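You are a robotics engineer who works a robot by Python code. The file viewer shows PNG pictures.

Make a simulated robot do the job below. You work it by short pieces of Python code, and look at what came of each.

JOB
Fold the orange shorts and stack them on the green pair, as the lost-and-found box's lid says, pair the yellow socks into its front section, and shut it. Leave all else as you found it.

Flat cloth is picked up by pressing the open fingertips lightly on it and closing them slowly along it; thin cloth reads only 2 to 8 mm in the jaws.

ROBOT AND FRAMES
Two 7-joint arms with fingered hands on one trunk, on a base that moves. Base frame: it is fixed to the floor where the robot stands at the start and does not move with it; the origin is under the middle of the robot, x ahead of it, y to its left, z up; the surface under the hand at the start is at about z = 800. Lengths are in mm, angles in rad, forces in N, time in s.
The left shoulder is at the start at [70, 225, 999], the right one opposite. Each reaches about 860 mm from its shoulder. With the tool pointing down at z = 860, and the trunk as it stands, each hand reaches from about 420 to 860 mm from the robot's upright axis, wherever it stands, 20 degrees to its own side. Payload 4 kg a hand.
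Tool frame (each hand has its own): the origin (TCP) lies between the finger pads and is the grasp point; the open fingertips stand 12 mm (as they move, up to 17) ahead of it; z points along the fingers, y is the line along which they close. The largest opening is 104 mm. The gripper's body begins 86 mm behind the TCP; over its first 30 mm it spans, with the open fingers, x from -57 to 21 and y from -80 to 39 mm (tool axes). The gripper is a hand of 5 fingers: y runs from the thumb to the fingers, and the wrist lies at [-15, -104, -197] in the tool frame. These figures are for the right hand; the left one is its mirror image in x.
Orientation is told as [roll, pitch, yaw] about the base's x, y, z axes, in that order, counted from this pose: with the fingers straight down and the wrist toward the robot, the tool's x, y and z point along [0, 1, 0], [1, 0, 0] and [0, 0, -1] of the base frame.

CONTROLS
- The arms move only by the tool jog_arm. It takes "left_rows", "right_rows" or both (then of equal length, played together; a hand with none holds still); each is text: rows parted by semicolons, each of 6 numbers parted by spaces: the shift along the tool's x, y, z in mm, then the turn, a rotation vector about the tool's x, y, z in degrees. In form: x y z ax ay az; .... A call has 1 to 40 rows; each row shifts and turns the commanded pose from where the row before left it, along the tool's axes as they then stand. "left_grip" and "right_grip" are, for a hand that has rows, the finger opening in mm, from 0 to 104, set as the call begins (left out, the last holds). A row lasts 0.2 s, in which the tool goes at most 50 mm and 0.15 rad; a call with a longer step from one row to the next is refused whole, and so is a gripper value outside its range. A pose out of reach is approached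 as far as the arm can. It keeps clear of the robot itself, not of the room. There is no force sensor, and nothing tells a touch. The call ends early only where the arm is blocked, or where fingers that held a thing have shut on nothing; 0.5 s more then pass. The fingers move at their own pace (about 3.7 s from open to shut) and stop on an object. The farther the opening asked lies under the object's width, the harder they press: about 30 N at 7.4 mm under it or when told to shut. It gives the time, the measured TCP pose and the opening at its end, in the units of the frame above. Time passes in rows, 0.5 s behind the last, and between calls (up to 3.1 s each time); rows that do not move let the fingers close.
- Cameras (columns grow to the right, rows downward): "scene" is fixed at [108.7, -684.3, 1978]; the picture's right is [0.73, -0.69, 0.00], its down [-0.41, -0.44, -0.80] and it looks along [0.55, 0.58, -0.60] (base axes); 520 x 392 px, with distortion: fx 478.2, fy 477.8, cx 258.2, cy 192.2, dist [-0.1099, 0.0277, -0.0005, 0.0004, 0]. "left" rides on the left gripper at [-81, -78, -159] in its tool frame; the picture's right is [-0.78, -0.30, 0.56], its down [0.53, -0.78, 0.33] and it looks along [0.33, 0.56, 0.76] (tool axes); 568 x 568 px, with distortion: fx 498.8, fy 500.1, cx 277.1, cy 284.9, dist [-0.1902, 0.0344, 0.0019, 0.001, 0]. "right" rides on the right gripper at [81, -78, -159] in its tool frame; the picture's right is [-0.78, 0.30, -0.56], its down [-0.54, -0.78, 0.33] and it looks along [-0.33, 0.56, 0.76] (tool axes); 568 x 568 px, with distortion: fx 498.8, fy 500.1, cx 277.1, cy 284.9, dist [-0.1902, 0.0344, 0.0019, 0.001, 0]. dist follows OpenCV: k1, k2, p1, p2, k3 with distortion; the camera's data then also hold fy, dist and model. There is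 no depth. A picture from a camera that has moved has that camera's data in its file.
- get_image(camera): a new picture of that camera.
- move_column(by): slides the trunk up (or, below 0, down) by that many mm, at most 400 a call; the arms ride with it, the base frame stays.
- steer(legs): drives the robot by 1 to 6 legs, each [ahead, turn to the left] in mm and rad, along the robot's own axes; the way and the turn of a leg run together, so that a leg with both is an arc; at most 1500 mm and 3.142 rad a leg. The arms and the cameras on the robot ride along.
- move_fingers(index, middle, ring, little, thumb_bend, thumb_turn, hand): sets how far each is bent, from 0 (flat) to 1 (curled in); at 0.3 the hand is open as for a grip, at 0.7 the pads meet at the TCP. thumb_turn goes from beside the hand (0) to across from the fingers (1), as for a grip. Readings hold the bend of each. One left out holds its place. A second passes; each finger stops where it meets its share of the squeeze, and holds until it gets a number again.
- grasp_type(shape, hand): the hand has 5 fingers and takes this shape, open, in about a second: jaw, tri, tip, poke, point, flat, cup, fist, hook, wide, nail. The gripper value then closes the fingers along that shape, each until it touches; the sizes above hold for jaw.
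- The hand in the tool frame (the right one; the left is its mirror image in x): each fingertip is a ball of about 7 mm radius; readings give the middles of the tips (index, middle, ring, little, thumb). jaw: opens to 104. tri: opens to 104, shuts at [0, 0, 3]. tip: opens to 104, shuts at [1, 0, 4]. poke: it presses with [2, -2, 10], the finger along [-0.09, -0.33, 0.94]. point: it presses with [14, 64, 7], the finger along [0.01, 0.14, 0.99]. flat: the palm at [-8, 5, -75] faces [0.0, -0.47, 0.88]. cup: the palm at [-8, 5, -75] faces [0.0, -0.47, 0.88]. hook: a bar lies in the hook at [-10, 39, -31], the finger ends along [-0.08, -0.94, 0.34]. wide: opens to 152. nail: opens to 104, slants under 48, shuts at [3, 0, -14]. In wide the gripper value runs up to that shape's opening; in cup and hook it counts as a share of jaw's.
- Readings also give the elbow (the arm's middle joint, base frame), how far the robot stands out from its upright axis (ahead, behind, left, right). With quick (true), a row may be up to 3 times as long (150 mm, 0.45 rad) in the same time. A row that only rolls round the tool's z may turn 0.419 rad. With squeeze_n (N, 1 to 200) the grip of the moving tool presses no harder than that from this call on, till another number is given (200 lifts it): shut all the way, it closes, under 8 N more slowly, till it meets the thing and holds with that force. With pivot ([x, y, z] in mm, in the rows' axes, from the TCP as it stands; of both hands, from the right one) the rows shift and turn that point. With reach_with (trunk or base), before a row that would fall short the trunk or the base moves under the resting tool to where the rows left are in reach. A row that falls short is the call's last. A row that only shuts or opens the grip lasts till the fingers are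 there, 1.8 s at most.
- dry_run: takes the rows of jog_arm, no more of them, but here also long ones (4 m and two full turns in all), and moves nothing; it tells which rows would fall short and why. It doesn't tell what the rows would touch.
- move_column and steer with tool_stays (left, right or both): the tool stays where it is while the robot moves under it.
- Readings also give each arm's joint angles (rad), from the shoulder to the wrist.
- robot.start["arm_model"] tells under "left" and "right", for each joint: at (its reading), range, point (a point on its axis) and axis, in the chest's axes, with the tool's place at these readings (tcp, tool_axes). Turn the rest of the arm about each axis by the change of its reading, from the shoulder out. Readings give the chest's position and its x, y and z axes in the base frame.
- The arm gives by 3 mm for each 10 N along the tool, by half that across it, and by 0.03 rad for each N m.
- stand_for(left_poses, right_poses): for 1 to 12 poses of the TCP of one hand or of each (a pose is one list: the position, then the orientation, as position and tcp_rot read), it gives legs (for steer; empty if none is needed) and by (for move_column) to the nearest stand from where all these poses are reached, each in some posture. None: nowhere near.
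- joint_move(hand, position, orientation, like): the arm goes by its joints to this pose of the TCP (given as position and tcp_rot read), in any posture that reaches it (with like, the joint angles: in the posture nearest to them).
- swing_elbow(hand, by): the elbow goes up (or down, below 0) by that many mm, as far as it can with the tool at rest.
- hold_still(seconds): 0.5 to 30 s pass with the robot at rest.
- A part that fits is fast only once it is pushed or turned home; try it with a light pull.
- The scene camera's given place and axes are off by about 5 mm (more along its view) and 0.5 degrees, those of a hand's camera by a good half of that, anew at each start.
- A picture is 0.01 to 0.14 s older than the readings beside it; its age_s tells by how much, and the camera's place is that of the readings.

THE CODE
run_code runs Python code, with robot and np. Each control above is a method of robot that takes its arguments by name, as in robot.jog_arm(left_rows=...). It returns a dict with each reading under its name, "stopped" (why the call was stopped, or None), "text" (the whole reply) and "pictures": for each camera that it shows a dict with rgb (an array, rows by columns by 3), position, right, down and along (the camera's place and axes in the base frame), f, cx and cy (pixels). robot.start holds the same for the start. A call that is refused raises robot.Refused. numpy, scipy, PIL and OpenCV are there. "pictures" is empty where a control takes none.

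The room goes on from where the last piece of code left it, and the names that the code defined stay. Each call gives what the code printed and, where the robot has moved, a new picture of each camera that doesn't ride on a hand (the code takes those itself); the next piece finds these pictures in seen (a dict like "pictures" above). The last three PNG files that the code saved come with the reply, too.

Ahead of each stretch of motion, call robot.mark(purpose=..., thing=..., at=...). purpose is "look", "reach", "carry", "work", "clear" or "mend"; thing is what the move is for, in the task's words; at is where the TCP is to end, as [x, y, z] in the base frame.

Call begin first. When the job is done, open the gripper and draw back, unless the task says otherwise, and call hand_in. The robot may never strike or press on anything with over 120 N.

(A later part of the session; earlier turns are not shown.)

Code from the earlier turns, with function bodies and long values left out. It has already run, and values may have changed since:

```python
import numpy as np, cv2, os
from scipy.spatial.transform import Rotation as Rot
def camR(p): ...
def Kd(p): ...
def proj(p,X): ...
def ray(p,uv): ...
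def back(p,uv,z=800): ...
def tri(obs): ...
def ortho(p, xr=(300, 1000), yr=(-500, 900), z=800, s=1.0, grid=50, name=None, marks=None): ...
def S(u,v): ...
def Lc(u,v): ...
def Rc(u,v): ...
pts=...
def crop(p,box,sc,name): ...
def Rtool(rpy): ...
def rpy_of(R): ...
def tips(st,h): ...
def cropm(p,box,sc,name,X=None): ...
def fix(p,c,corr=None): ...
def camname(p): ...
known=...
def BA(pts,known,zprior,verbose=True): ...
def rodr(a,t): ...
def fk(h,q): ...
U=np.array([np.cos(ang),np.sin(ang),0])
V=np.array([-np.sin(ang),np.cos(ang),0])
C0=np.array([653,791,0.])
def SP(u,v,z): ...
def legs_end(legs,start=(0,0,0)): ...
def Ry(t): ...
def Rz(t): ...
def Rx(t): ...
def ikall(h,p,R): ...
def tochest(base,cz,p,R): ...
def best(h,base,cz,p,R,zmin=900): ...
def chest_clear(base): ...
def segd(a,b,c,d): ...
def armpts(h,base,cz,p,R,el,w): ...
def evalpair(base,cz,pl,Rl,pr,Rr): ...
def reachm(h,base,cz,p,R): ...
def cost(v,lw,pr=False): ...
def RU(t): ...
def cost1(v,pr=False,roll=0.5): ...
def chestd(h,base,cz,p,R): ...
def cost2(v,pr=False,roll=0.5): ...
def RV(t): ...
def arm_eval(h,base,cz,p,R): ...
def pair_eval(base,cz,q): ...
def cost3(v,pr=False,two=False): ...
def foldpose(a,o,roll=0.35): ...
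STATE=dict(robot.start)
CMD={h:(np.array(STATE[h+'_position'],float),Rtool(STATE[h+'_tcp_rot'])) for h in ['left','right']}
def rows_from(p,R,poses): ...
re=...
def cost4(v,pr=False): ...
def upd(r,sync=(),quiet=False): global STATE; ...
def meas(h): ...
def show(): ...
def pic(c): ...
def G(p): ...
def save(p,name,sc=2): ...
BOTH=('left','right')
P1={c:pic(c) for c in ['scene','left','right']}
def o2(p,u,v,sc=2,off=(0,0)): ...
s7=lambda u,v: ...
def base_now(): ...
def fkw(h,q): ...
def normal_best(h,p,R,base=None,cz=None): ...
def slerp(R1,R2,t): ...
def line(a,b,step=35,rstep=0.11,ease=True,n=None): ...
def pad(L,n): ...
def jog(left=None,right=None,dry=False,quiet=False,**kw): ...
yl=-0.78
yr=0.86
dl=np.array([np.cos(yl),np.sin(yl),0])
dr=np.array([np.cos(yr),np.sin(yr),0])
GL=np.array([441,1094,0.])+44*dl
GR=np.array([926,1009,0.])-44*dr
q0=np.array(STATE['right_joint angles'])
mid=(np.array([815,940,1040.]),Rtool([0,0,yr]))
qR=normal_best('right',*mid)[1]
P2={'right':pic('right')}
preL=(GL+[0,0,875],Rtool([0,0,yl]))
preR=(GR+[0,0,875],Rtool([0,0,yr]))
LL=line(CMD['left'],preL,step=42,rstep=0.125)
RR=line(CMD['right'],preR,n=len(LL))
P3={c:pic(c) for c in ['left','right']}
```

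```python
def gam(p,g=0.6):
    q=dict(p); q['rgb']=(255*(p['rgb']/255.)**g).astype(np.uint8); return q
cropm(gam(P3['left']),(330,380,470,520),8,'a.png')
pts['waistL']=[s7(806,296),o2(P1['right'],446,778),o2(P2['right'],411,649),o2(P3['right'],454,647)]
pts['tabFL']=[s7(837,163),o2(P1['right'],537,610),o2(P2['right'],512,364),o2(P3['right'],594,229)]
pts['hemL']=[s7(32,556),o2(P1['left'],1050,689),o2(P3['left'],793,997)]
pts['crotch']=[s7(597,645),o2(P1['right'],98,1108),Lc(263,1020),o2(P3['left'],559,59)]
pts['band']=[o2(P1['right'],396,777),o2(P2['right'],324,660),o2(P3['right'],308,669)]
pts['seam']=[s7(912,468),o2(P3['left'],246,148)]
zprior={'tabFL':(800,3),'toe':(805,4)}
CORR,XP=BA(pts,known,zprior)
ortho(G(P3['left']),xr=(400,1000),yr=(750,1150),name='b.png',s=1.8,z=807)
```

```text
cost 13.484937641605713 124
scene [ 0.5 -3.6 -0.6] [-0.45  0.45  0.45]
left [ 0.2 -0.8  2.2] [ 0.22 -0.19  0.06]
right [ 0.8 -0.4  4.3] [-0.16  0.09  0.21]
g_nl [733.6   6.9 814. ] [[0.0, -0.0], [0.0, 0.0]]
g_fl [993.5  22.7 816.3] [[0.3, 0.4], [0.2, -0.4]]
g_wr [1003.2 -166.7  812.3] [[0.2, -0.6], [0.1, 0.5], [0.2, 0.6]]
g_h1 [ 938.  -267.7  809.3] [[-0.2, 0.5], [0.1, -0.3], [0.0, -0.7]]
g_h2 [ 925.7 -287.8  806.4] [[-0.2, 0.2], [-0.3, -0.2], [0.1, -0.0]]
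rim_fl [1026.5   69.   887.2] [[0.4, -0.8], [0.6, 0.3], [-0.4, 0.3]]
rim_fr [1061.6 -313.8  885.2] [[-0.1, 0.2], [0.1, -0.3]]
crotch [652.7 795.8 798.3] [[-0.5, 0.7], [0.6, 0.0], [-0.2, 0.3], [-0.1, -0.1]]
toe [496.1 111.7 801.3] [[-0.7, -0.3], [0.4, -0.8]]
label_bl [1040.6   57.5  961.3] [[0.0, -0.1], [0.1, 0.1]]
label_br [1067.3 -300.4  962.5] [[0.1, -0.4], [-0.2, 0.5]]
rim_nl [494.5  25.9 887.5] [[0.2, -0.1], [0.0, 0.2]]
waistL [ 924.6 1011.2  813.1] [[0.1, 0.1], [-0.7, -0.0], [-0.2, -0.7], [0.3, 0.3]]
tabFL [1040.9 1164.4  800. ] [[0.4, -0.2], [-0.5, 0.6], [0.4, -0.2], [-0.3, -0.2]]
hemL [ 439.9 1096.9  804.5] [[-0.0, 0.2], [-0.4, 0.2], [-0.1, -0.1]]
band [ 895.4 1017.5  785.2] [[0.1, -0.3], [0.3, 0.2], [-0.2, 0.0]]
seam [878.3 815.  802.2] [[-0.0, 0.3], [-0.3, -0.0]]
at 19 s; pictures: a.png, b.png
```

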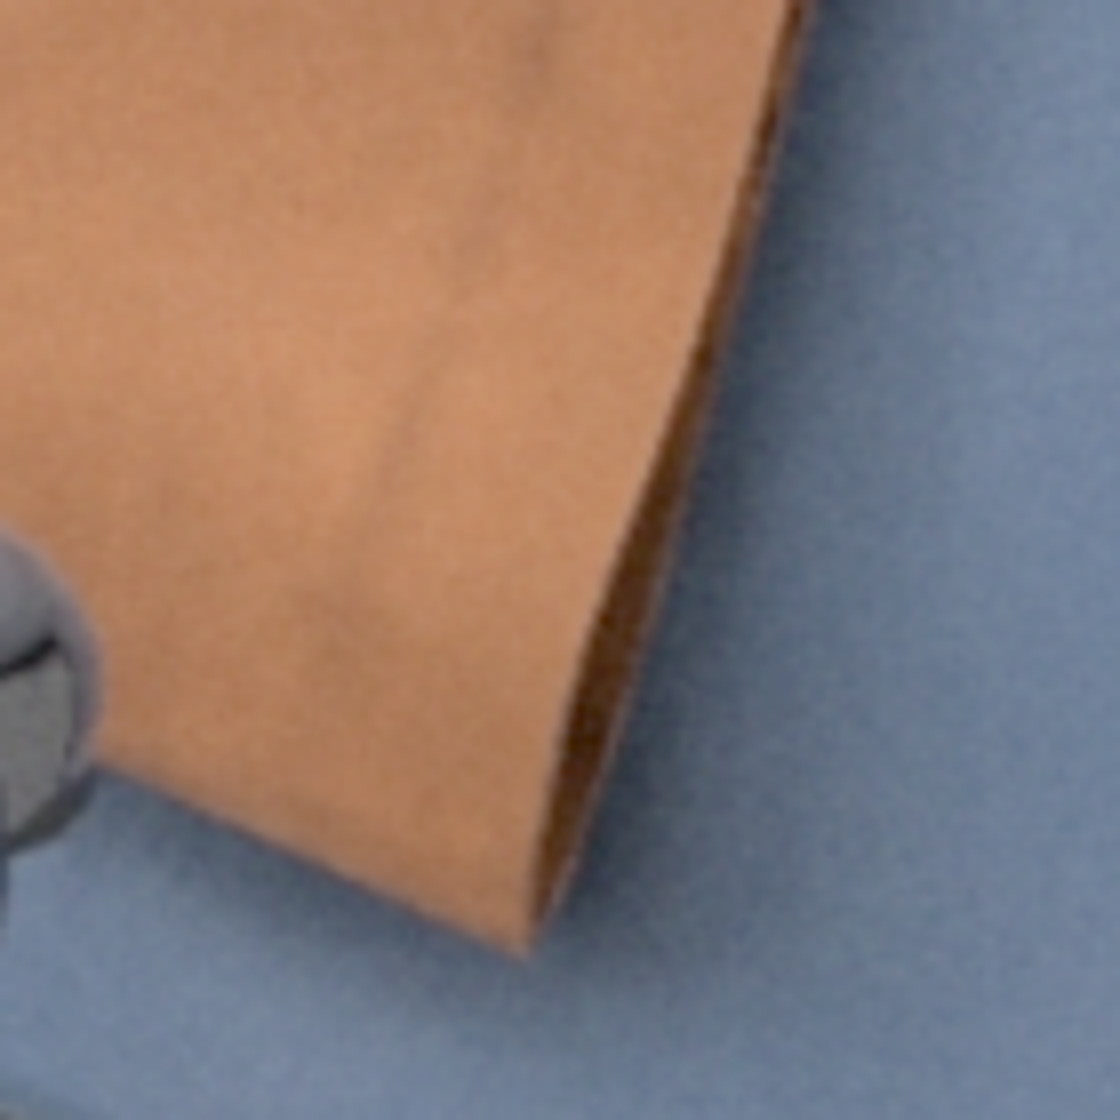

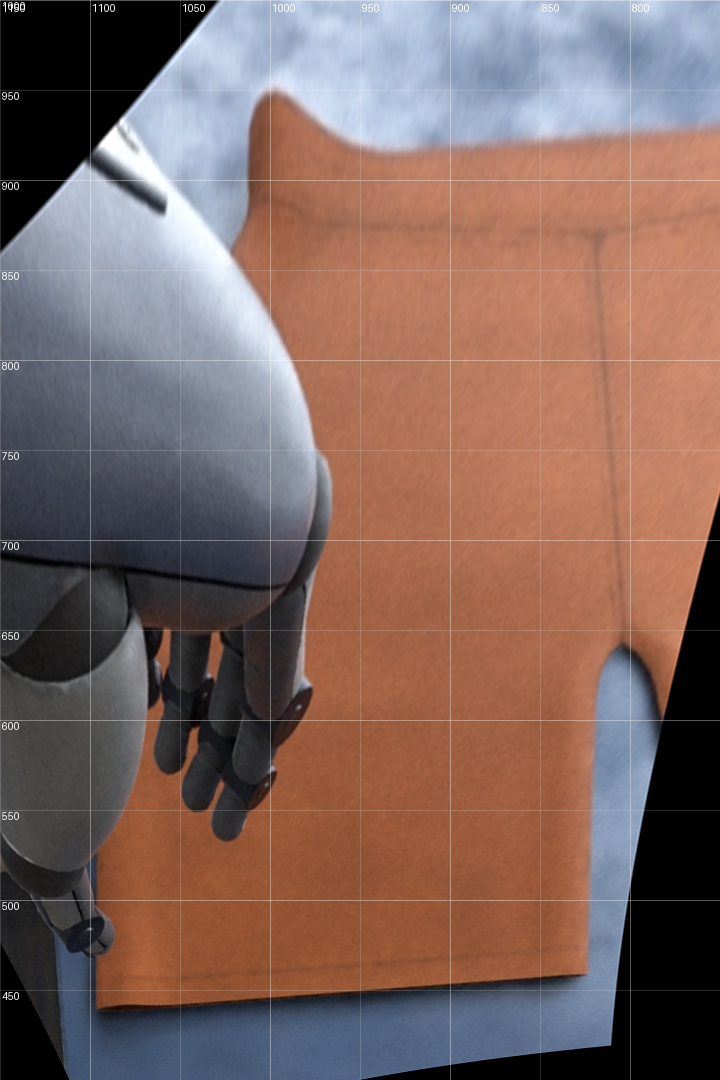

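```python
GL=np.array([440,1097.5,0.])+43*dl; GR=np.array([924,1011,0.])-34*dr+np.array([-2,0,0])
def tipsw(h): return tips(STATE,h).round(1)
robot.mark(purpose='reach',thing='orange shorts',at=(GL+[0,0,809]).tolist())
LL=[(GL+[0,0,z],Rtool([0,0,yl])) for z in [855,835,822,815,811,809]]
RR=[(GR+[0,0,z],Rtool([0,0,yr])) for z in [855,835,822,815,811,809]]
jog(LL,RR)
for h in BOTH: print(STATE[h+'_fingertips'],STATE[h+'_bend'],tipsw(h)[:,2])
P4={c:pic(c) for c in ['left','right']}
save(gam(P4['left'],.8),'a.png');save(P4['right'],'b.png')
```

```text
t 20.8 base [161.7, 561.6, 1.062] chest [155.8, 557.4, 1073.1] out [800.0, 270.0, 330.0, 510.0]
  left [ 471.  1066.1  812.7] [ 0.005 -0.009 -0.775] gap 55.2 err [ 0.4 -1.2  3.7] 0.011 q [ 1.51  0.17 -1.69  0.9   2.23 -1.18 -1.28]
  right [899.2 984.8 813. ] [ 0.002 -0.002  0.859] gap 54.7 err [-0.6 -0.4  4. ] 0.003 q [ 1.5   0.77 -1.66  0.84  1.4  -0.81  0.39]
EXTRA ["left joints allow a turn about the tool's z of: [0.349, -0.873]", "right joints allow a turn about the tool's z of: [1.047, -0.524]"]
[[-6.5, 35.2, 4.0], [11.1, 35.2, 3.5], [26.7, 36.0, -0.2], [43.3, 37.4, -11.9], [-0.4, -36.2, 2.9]] [0.48, 0.49, 0.48, 0.49, 0.5, 1.0] [809.  809.6 813.4 825.2 809.5]
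[[6.3, 35.0, 3.5], [-10.9, 34.6, 3.8], [-26.9, 35.4, 0.3], [-42.9, 37.8, -11.7], [0.1, -35.2, 3.8]] [0.48, 0.48, 0.48, 0.49, 0.5, 1.0] [809.6 809.2 812.7 824.7 809.1]
at 21 s; pictures: scene, a.png, b.png
```

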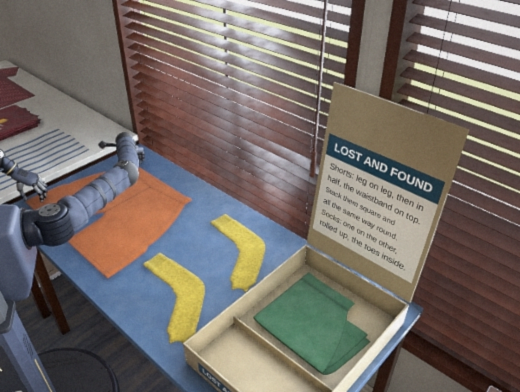

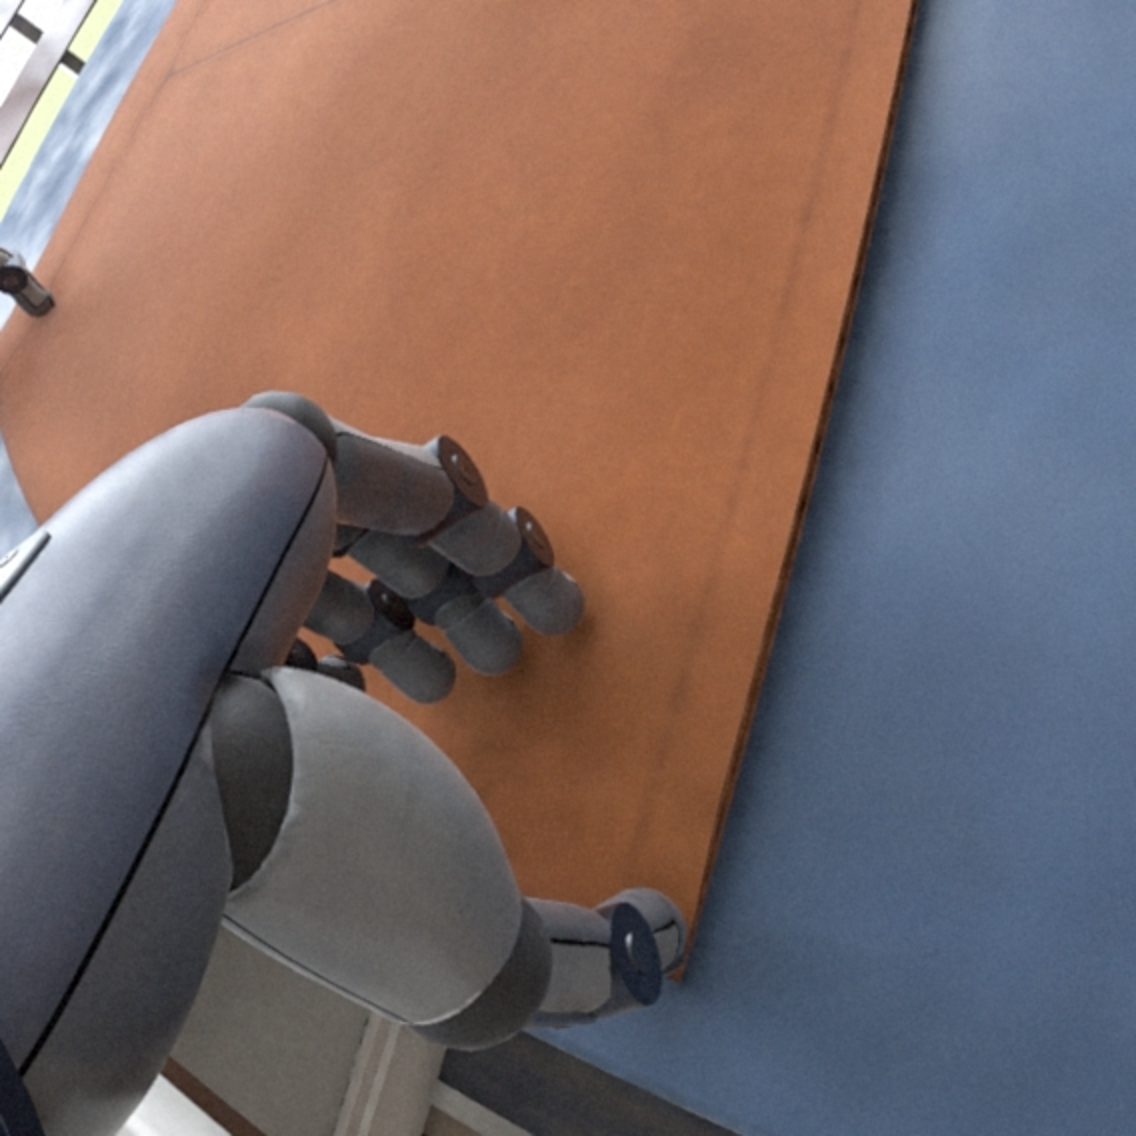

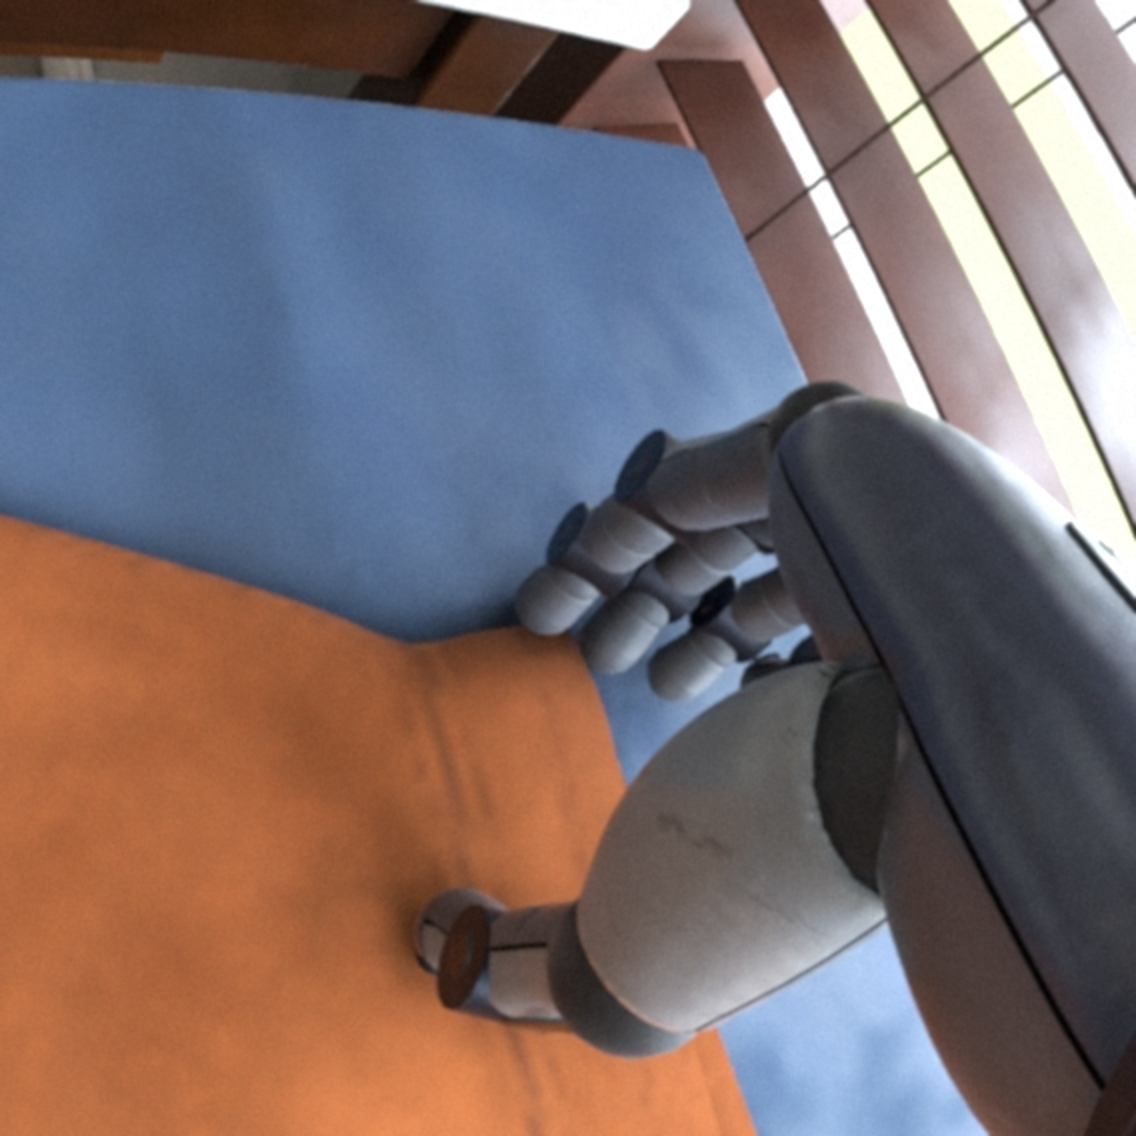

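```python
LL=[(GL+[0,0,810.5],Rtool([0,0,yl]))]*11
RR=[(GR+[0,0,810.5],Rtool([0,0,yr]))]*11
jog(LL,RR,left_grip=0,right_grip=0)
for h in BOTH: print(STATE[h+'_fingertips'],STATE[h+'_bend'],tipsw(h)[:,2])
def snap(g=1.0,sc=2):
    Q={c:pic(c) for c in ['left','right']}
    save(gam(Q['left'],g),'a.png',sc);save(gam(Q['right'],g),'b.png',sc); return Q
P5=snap(.85)
```

```text
t 23.5 base [161.7, 561.6, 1.062] chest [155.9, 557.2, 1073.0] out [780.0, 270.0, 330.0, 510.0]
  left [ 472.1 1064.8  814.3] [ 0.007 -0.009 -0.777] gap 0.0 err [ 1.5 -2.5  3.8] 0.012 q [ 1.51  0.17 -1.69  0.9   2.23 -1.18 -1.28]
  right [897.7 985.1 812.9] [0.002 0.    0.859] gap 3.8 err [-2.1 -0.1  2.4] 0.002 q [ 1.5   0.77 -1.66  0.85  1.4  -0.82  0.39]
EXTRA ["left joints allow a turn about the tool's z of: [0.349, -0.873]", "right joints allow a turn about the tool's z of: [1.047, -0.524]"]
[[-6.6, 11.1, 5.0], [11.5, 12.2, 4.3], [28.2, 1.3, -0.1], [42.8, 2.3, -11.6], [0.1, -6.7, 4.0]] [0.65, 0.66, 0.71, 0.72, 0.7, 1.0] [809.4 810.2 814.6 826.2 810.2]
[[3.6, -1.6, 1.9], [-10.5, -2.4, 1.6], [-26.8, 0.6, 1.0], [-43.1, 1.1, -12.1], [1.2, -19.7, 2.6]] [0.72, 0.73, 0.72, 0.72, 0.59, 1.0] [811.  811.3 811.8 824.9 810.3]
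at 24 s; pictures: scene, a.png, b.png
```

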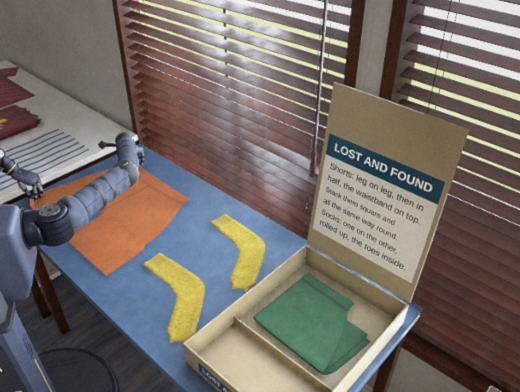

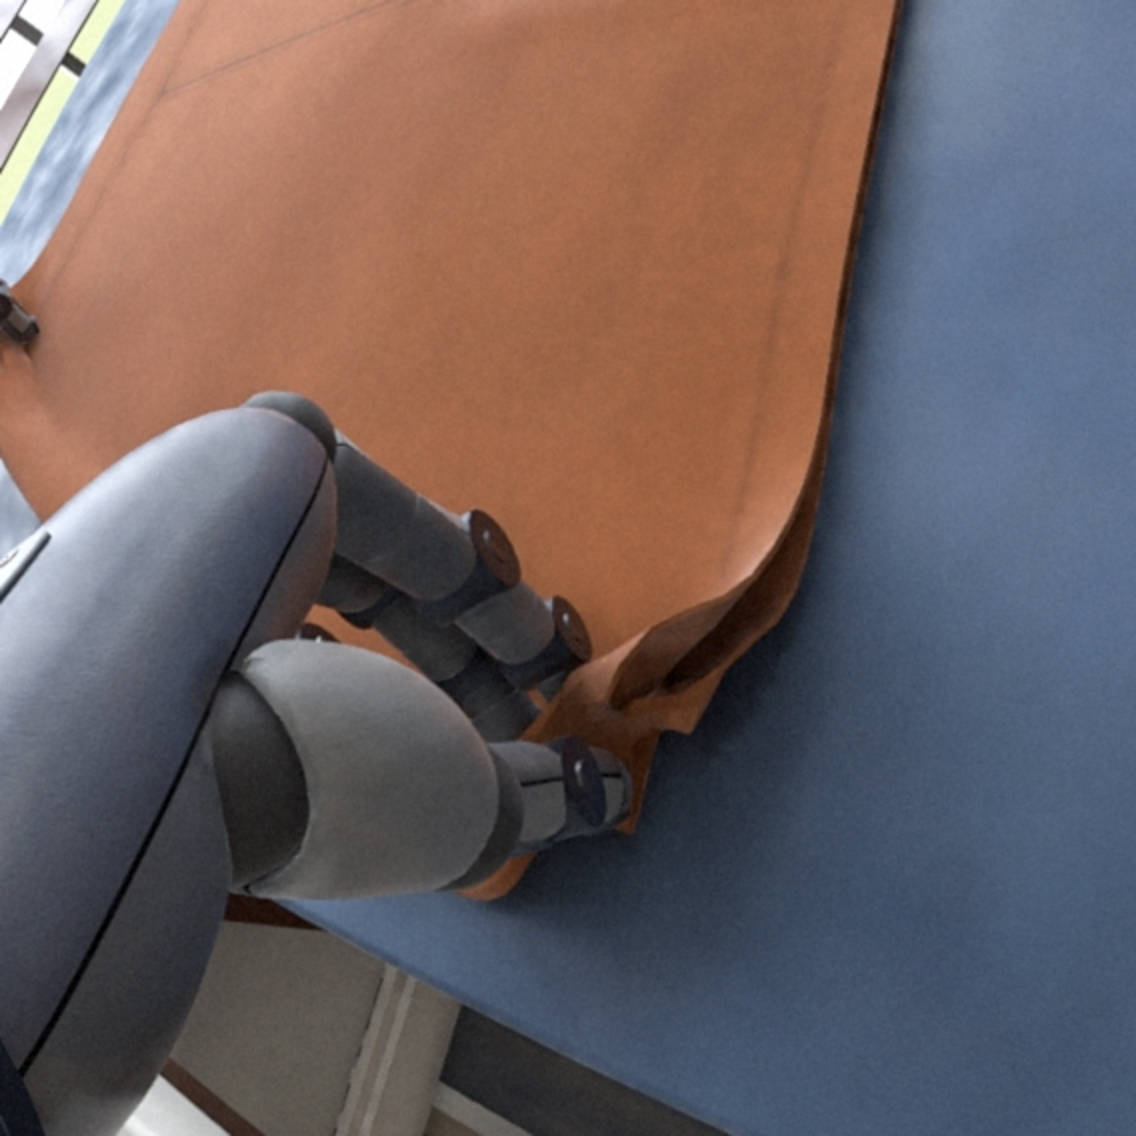

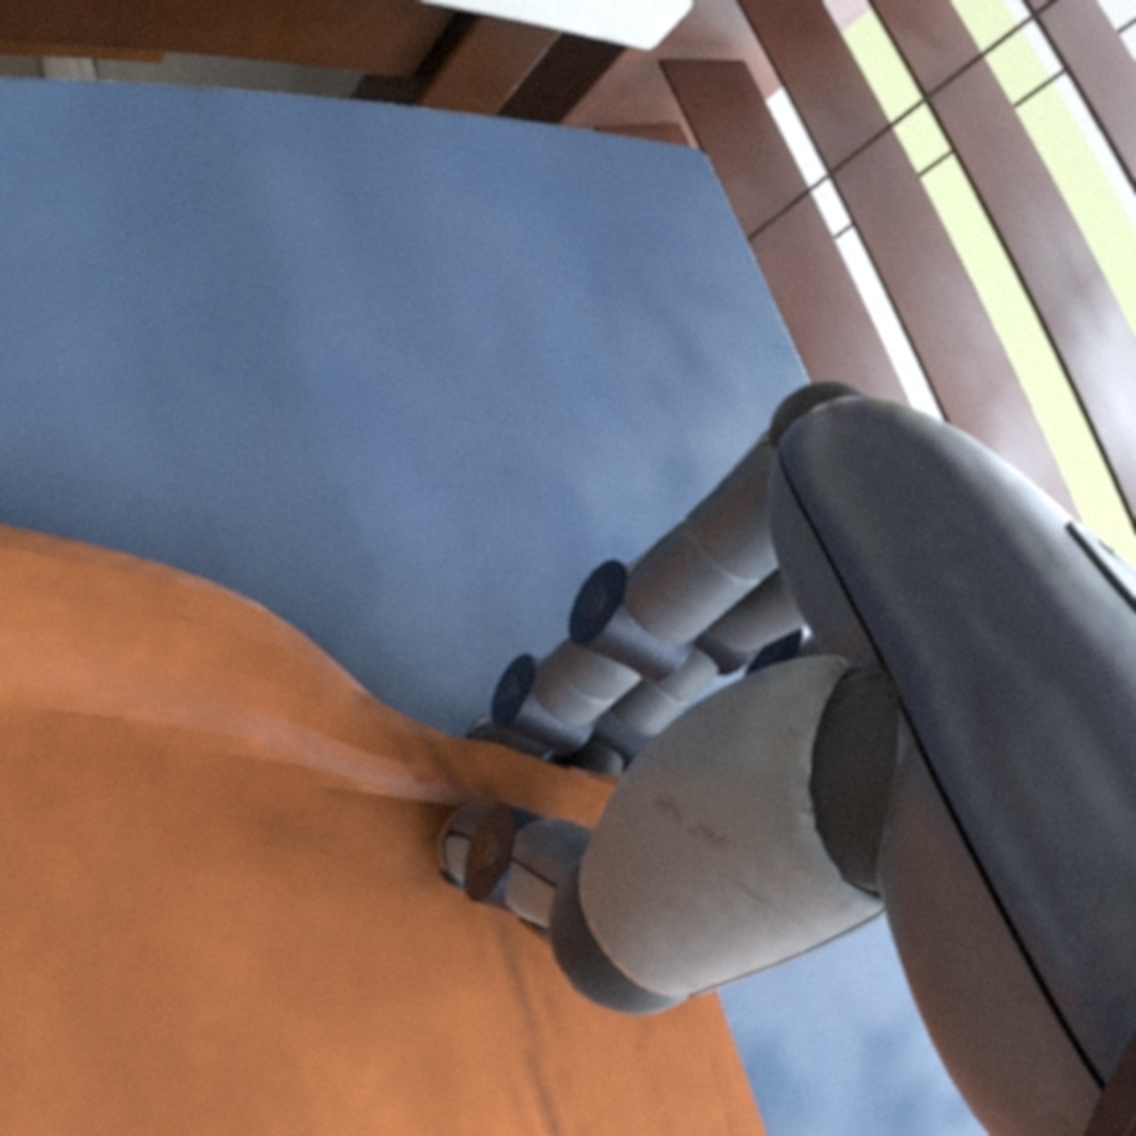

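```python
ps=pic('scene'); ortho(G(ps),xr=(350,1050),yr=(400,1200),name='a.png',s=1.6,z=804)
b0,cz0=base_now(); print(b0,cz0)
def UV(p): d=np.array(p,float)-C0; return np.array([d@U,d@V,d[2]])
offL=np.array([0,6,4.]); offR=np.array([0,-13,3.])
sL=UV(CMD['left'][0]+CMD['left'][1]@offL); sR=UV(CMD['right'][0]+CMD['right'][1]@offR); print(sL,sR)
def fold1(a,o,eL=np.array([-140,-255,828.]),eR=np.array([240,-140,828.]),roll=0.35):
    f=a/np.pi; g=np.sin(min(a,np.pi/2))**2; s=(1-np.cos(a))/2
    out=[]
    for s0,e0,H,off,y0,y1,pt in [(sL,eL,228,offL,yl,o[0],o[1]),(sR,eR,128,offR,yr,o[2],o[3])]:
        c=s0+(e0-s0)*s+np.array([0,0,H*np.sin(a)])
        R=RU(roll*f)@RV(pt*g)@Rtool([0,0,y0+(y1-y0)*f]); out+=[SP(*c)-R@off,R]
    return out
for o in [(-1.8,0.1,1.75,-0.4),(-1.8,0.1,1.6,-0.25)]:
  for turn in [-0.6,-0.7,-0.8]:
    B=b0+[0,0,turn]; print(o,turn)
    print('  ',[np.round(pair_eval(b,cz0,fold1(a,o)),2).tolist() for b,a in [(b0,1.2),(b0,1.57),(B,1.57),(B,2.3),(B,np.pi)]])
```

```text
[155.9        557.2          1.06509653] 1073.0
[-157.26656429  284.63215674  806.5       ] [251.48923915 165.99230275 807.5       ]
(-1.8, 0.1, 1.75, -0.4) -0.6
   [[0.34, 0.91, 0.91, 1.0], [0.18, 0.88, 0.79, 0.85], [0.6, 0.31, 0.79, 0.89], [0.49, 0.53, 0.69, 0.55], [0.12, 0.45, 0.55, 0.5]]
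(-1.8, 0.1, 1.75, -0.4) -0.7
   [[0.34, 0.91, 0.91, 1.0], [0.18, 0.88, 0.79, 0.85], [0.59, 0.16, 0.79, 0.8], [0.61, 0.38, 0.69, 0.58], [0.24, 0.31, 0.5, 0.59]]
(-1.8, 0.1, 1.75, -0.4) -0.8
   [[0.34, 0.91, 0.91, 1.0], [0.18, 0.88, 0.79, 0.85], [0.57, 0.0, 0.79, 0.71], [0.71, 0.23, 0.69, 0.58], [0.37, 0.17, 0.4, 0.65]]
(-1.8, 0.1, 1.6, -0.25) -0.6
   [[0.34, 0.79, 1.01, 1.0], [0.18, 0.95, 0.9, 0.85], [0.6, 0.18, 0.9, 0.89], [0.49, 0.41, 0.76, 0.55], [0.12, 0.35, 0.55, 0.5]]
(-1.8, 0.1, 1.6, -0.25) -0.7
   [[0.34, 0.79, 1.01, 1.0], [0.18, 0.95, 0.9, 0.85], [0.59, 0.03, 0.9, 0.8], [0.61, 0.26, 0.76, 0.58], [0.24, 0.21, 0.49, 0.59]]
(-1.8, 0.1, 1.6, -0.25) -0.8
   [[0.34, 0.79, 1.01, 1.0], [0.18, 0.95, 0.9, 0.85], [0.57, -0.13, 0.83, 0.71], [0.71, 0.11, 0.76, 0.58], [0.37, 0.07, 0.3, 0.65]]
at 24 s; pictures: a.png
```

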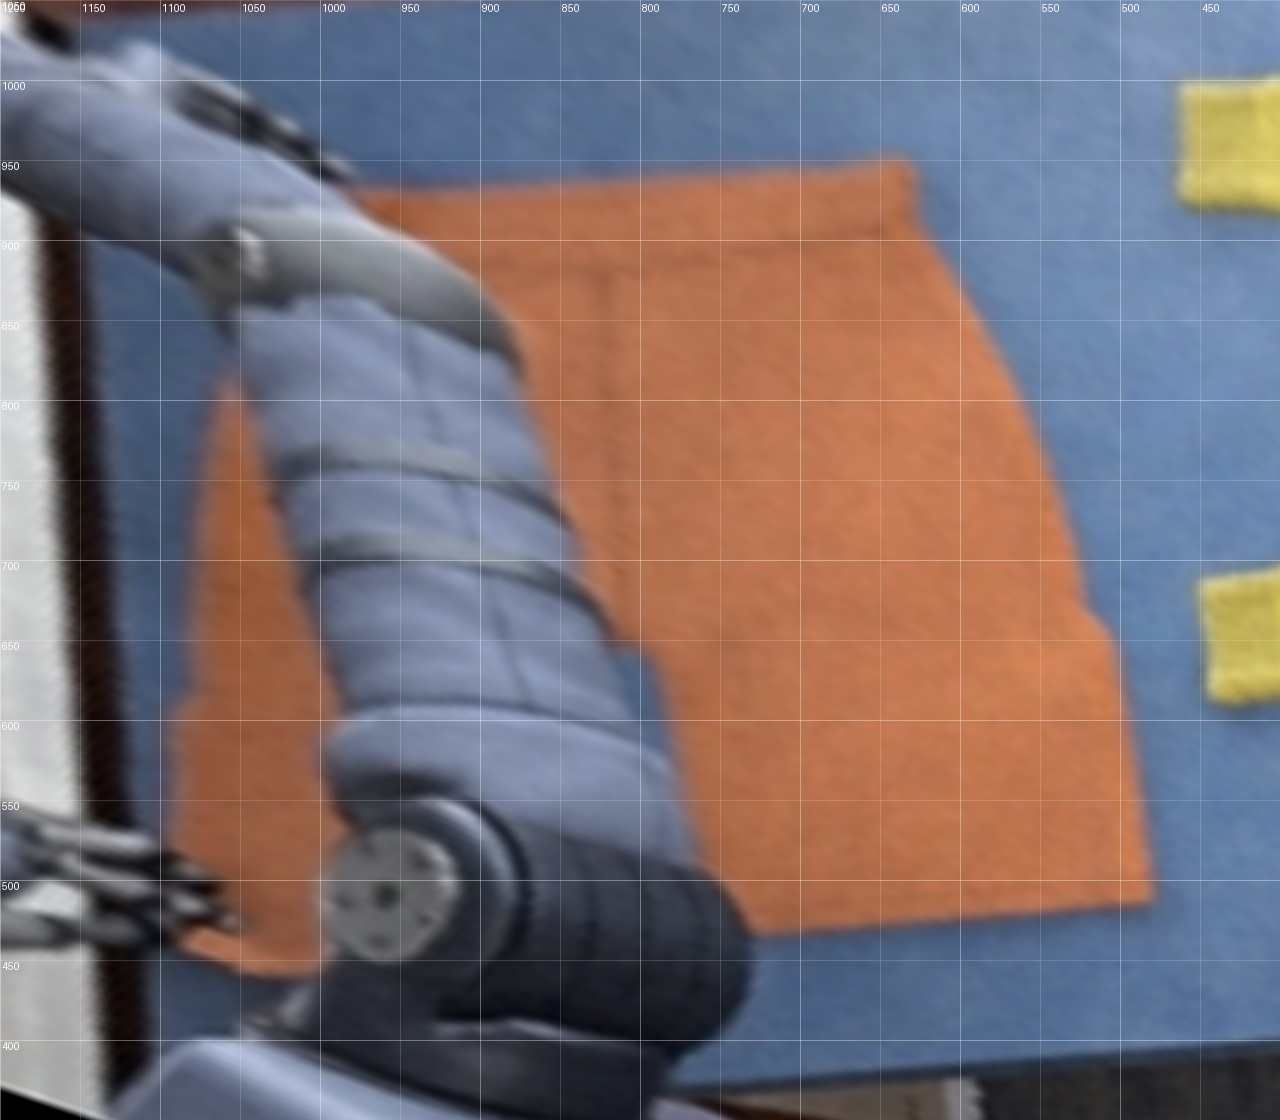

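```python
eL=np.array([-135,-246,826.]); eR=np.array([232,-146,826.]); OF=(-1.8,0.1,1.7,-0.35)
def arcrows(As):
    Q=[fold1(a,OF,eL,eR) for a in As]; return [(q[0],q[1]) for q in Q],[(q[2],q[3]) for q in Q]
n=15; t=np.arange(1,n+1)/n; As=1.6*(0.3*t+0.7*t*t*(3-2*t))
LL,RR=arcrows(As)
r=jog(LL,RR,dry=True)
if 'short' not in r['text']:
    robot.mark(purpose='work',thing='orange shorts',at=LL[-1][0].tolist())
    jog(LL,RR); P6=snap(.85)
    cropm(pic('scene'),(0,100,230,300),6,'c.png')
```

```text
every row is in reach
t 27.5 base [161.7, 561.6, 1.062] chest [157.2, 558.2, 1073.3] out [620.0, 270.0, 310.0, 610.0]
  left [ 505.5  795.9 1049.9] [-0.061  0.194 -1.3  ] gap 0.0 err [-0.1 -0.7  0.4] 0.004 q [ 2.   -0.23 -1.52  1.08  2.38 -1.52 -0.97]
  right [896.1 825.2 951. ] [-0.267 -0.292  1.292] gap 0.0 err [ 0.3 -0.7 -0.4] 0.005 q [ 1.73  1.47 -1.64  1.65  1.32 -0.71  0.02]
EXTRA ["left joints allow a turn about the tool's z of: [0.175, -1.745]", "right joints allow a turn about the tool's z of: [3.142, -2.618]"]
at 29 s; pictures: scene, a.png, b.png, c.png
```

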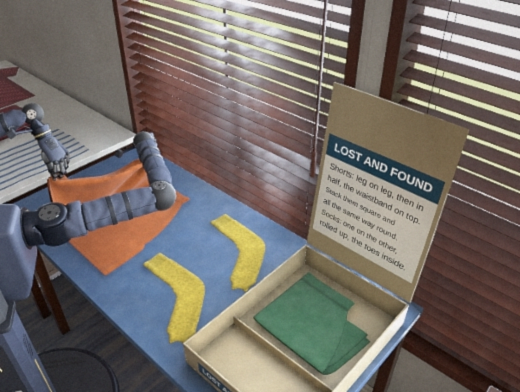

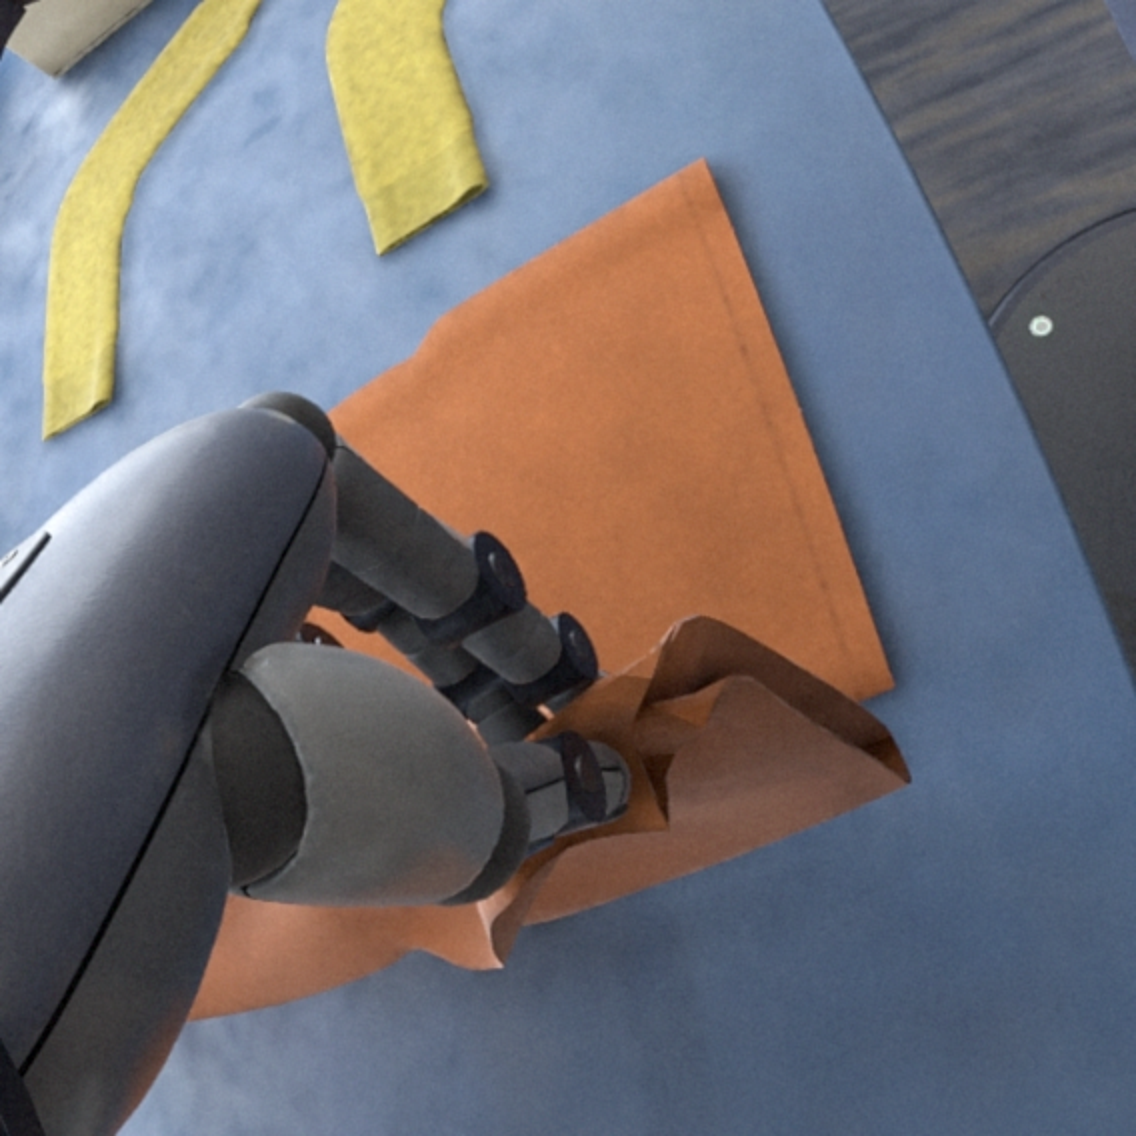

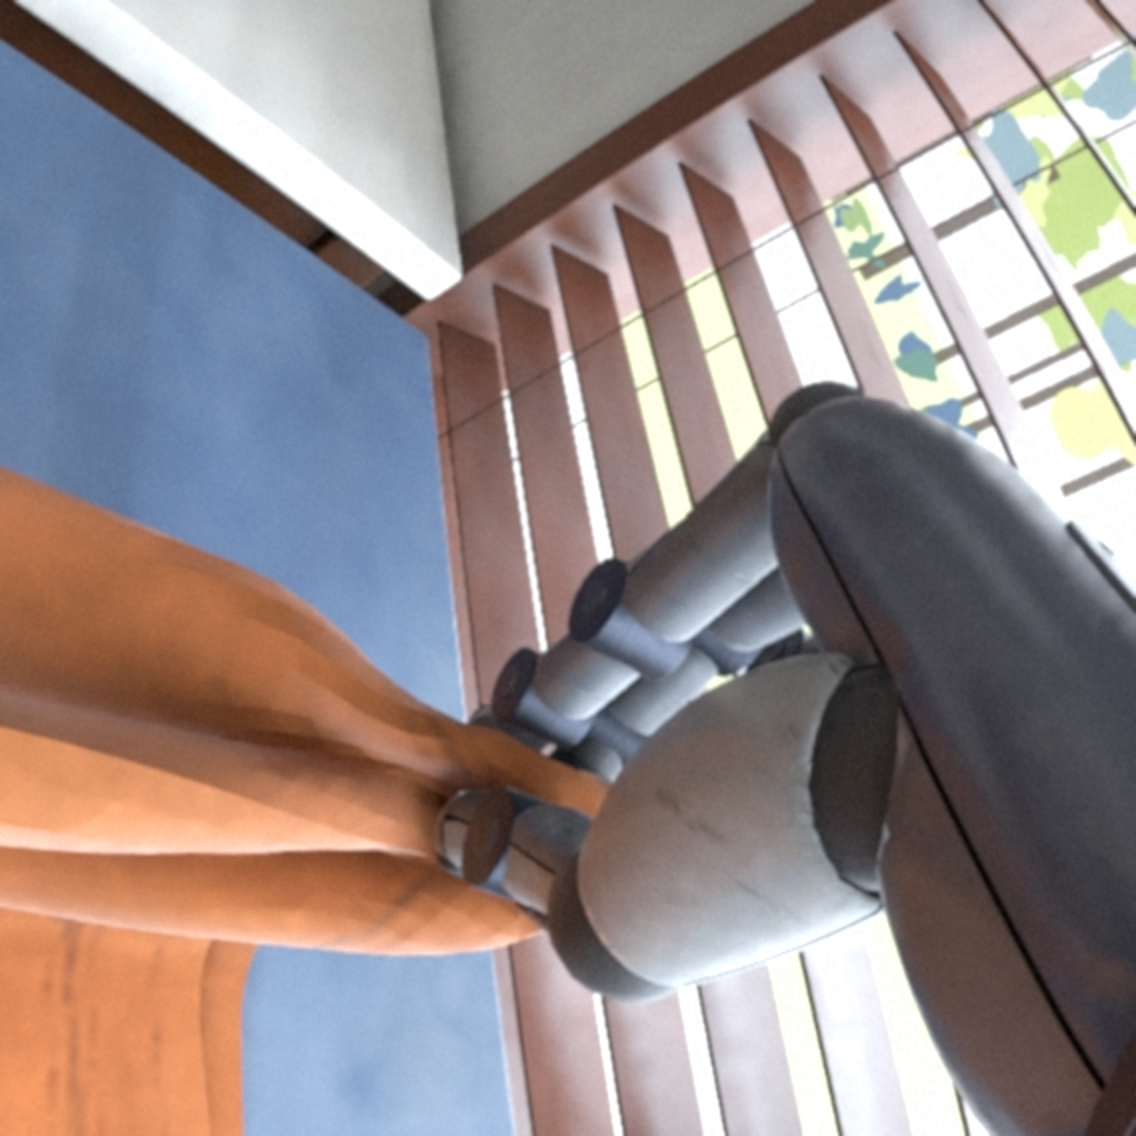

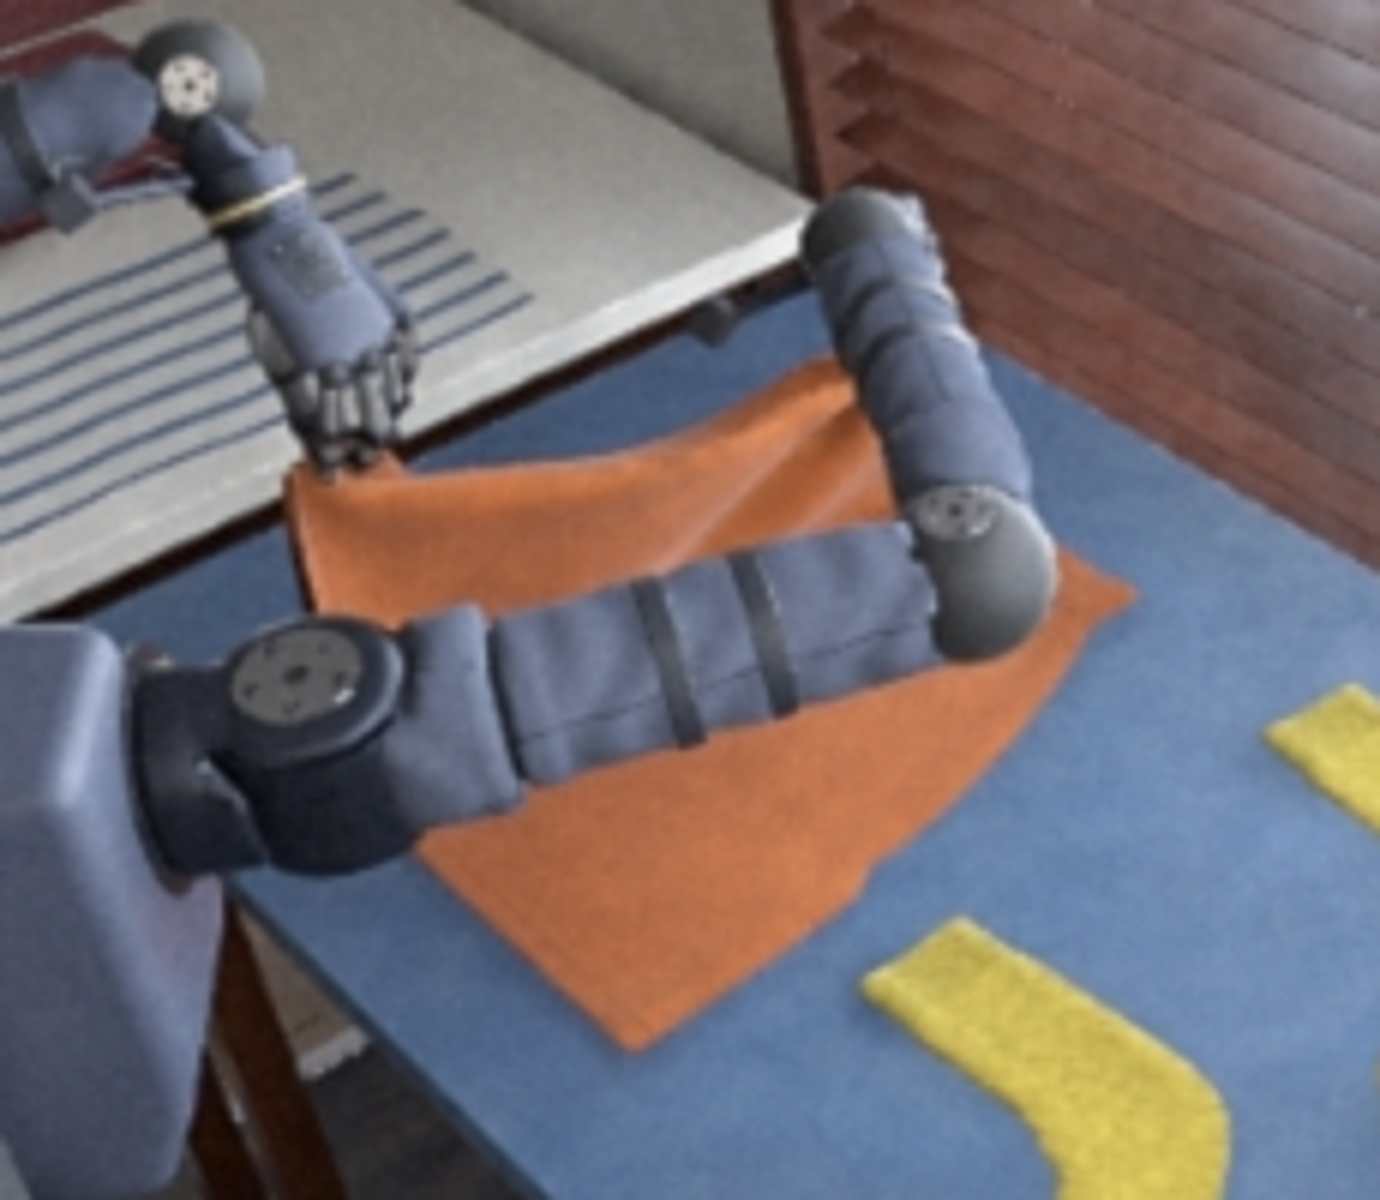

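```python
robot.mark(purpose='work',thing='orange shorts',at=CMD['left'][0].tolist())
r=upd(robot.steer(legs=[[0,-0.67]],tool_stays='both')); print(r['text'][:300] if r['stopped'] else '')
for h in BOTH: CMD[h]=meas(h)
n=14; t=np.arange(1,n+1)/n; As=1.6+(np.pi-1.6-0.06)*(0.3*t+0.7*t*t*(3-2*t))
LL,RR=arcrows(As)
r=jog(LL,RR,dry=True)
P7=snap(.85)
cropm(pic('scene'),(0,100,230,300),6,'c.png')
```

```text
t 35.4 base [155.2, 558.4, 0.401] chest [156.8, 558.1, 1072.2] out [820.0, 270.0, 480.0, 360.0]
  left [ 504.6  797.4 1050.1] [-0.058  0.194 -1.297] gap 0.0 err [-1.   0.8  0.6] 0.005 q [ 2.1   0.68 -1.65  1.8   2.31 -1.36 -0.54]
  right [894.8 827.5 951.3] [-0.265 -0.29   1.297] gap 0.0 err [-1.   1.6 -0.1] 0.004 q [ 1.62  0.27 -1.55  0.88  1.63 -0.66 -0.37]

every row is in reach
at 37 s; pictures: scene, a.png, b.png, c.png
```

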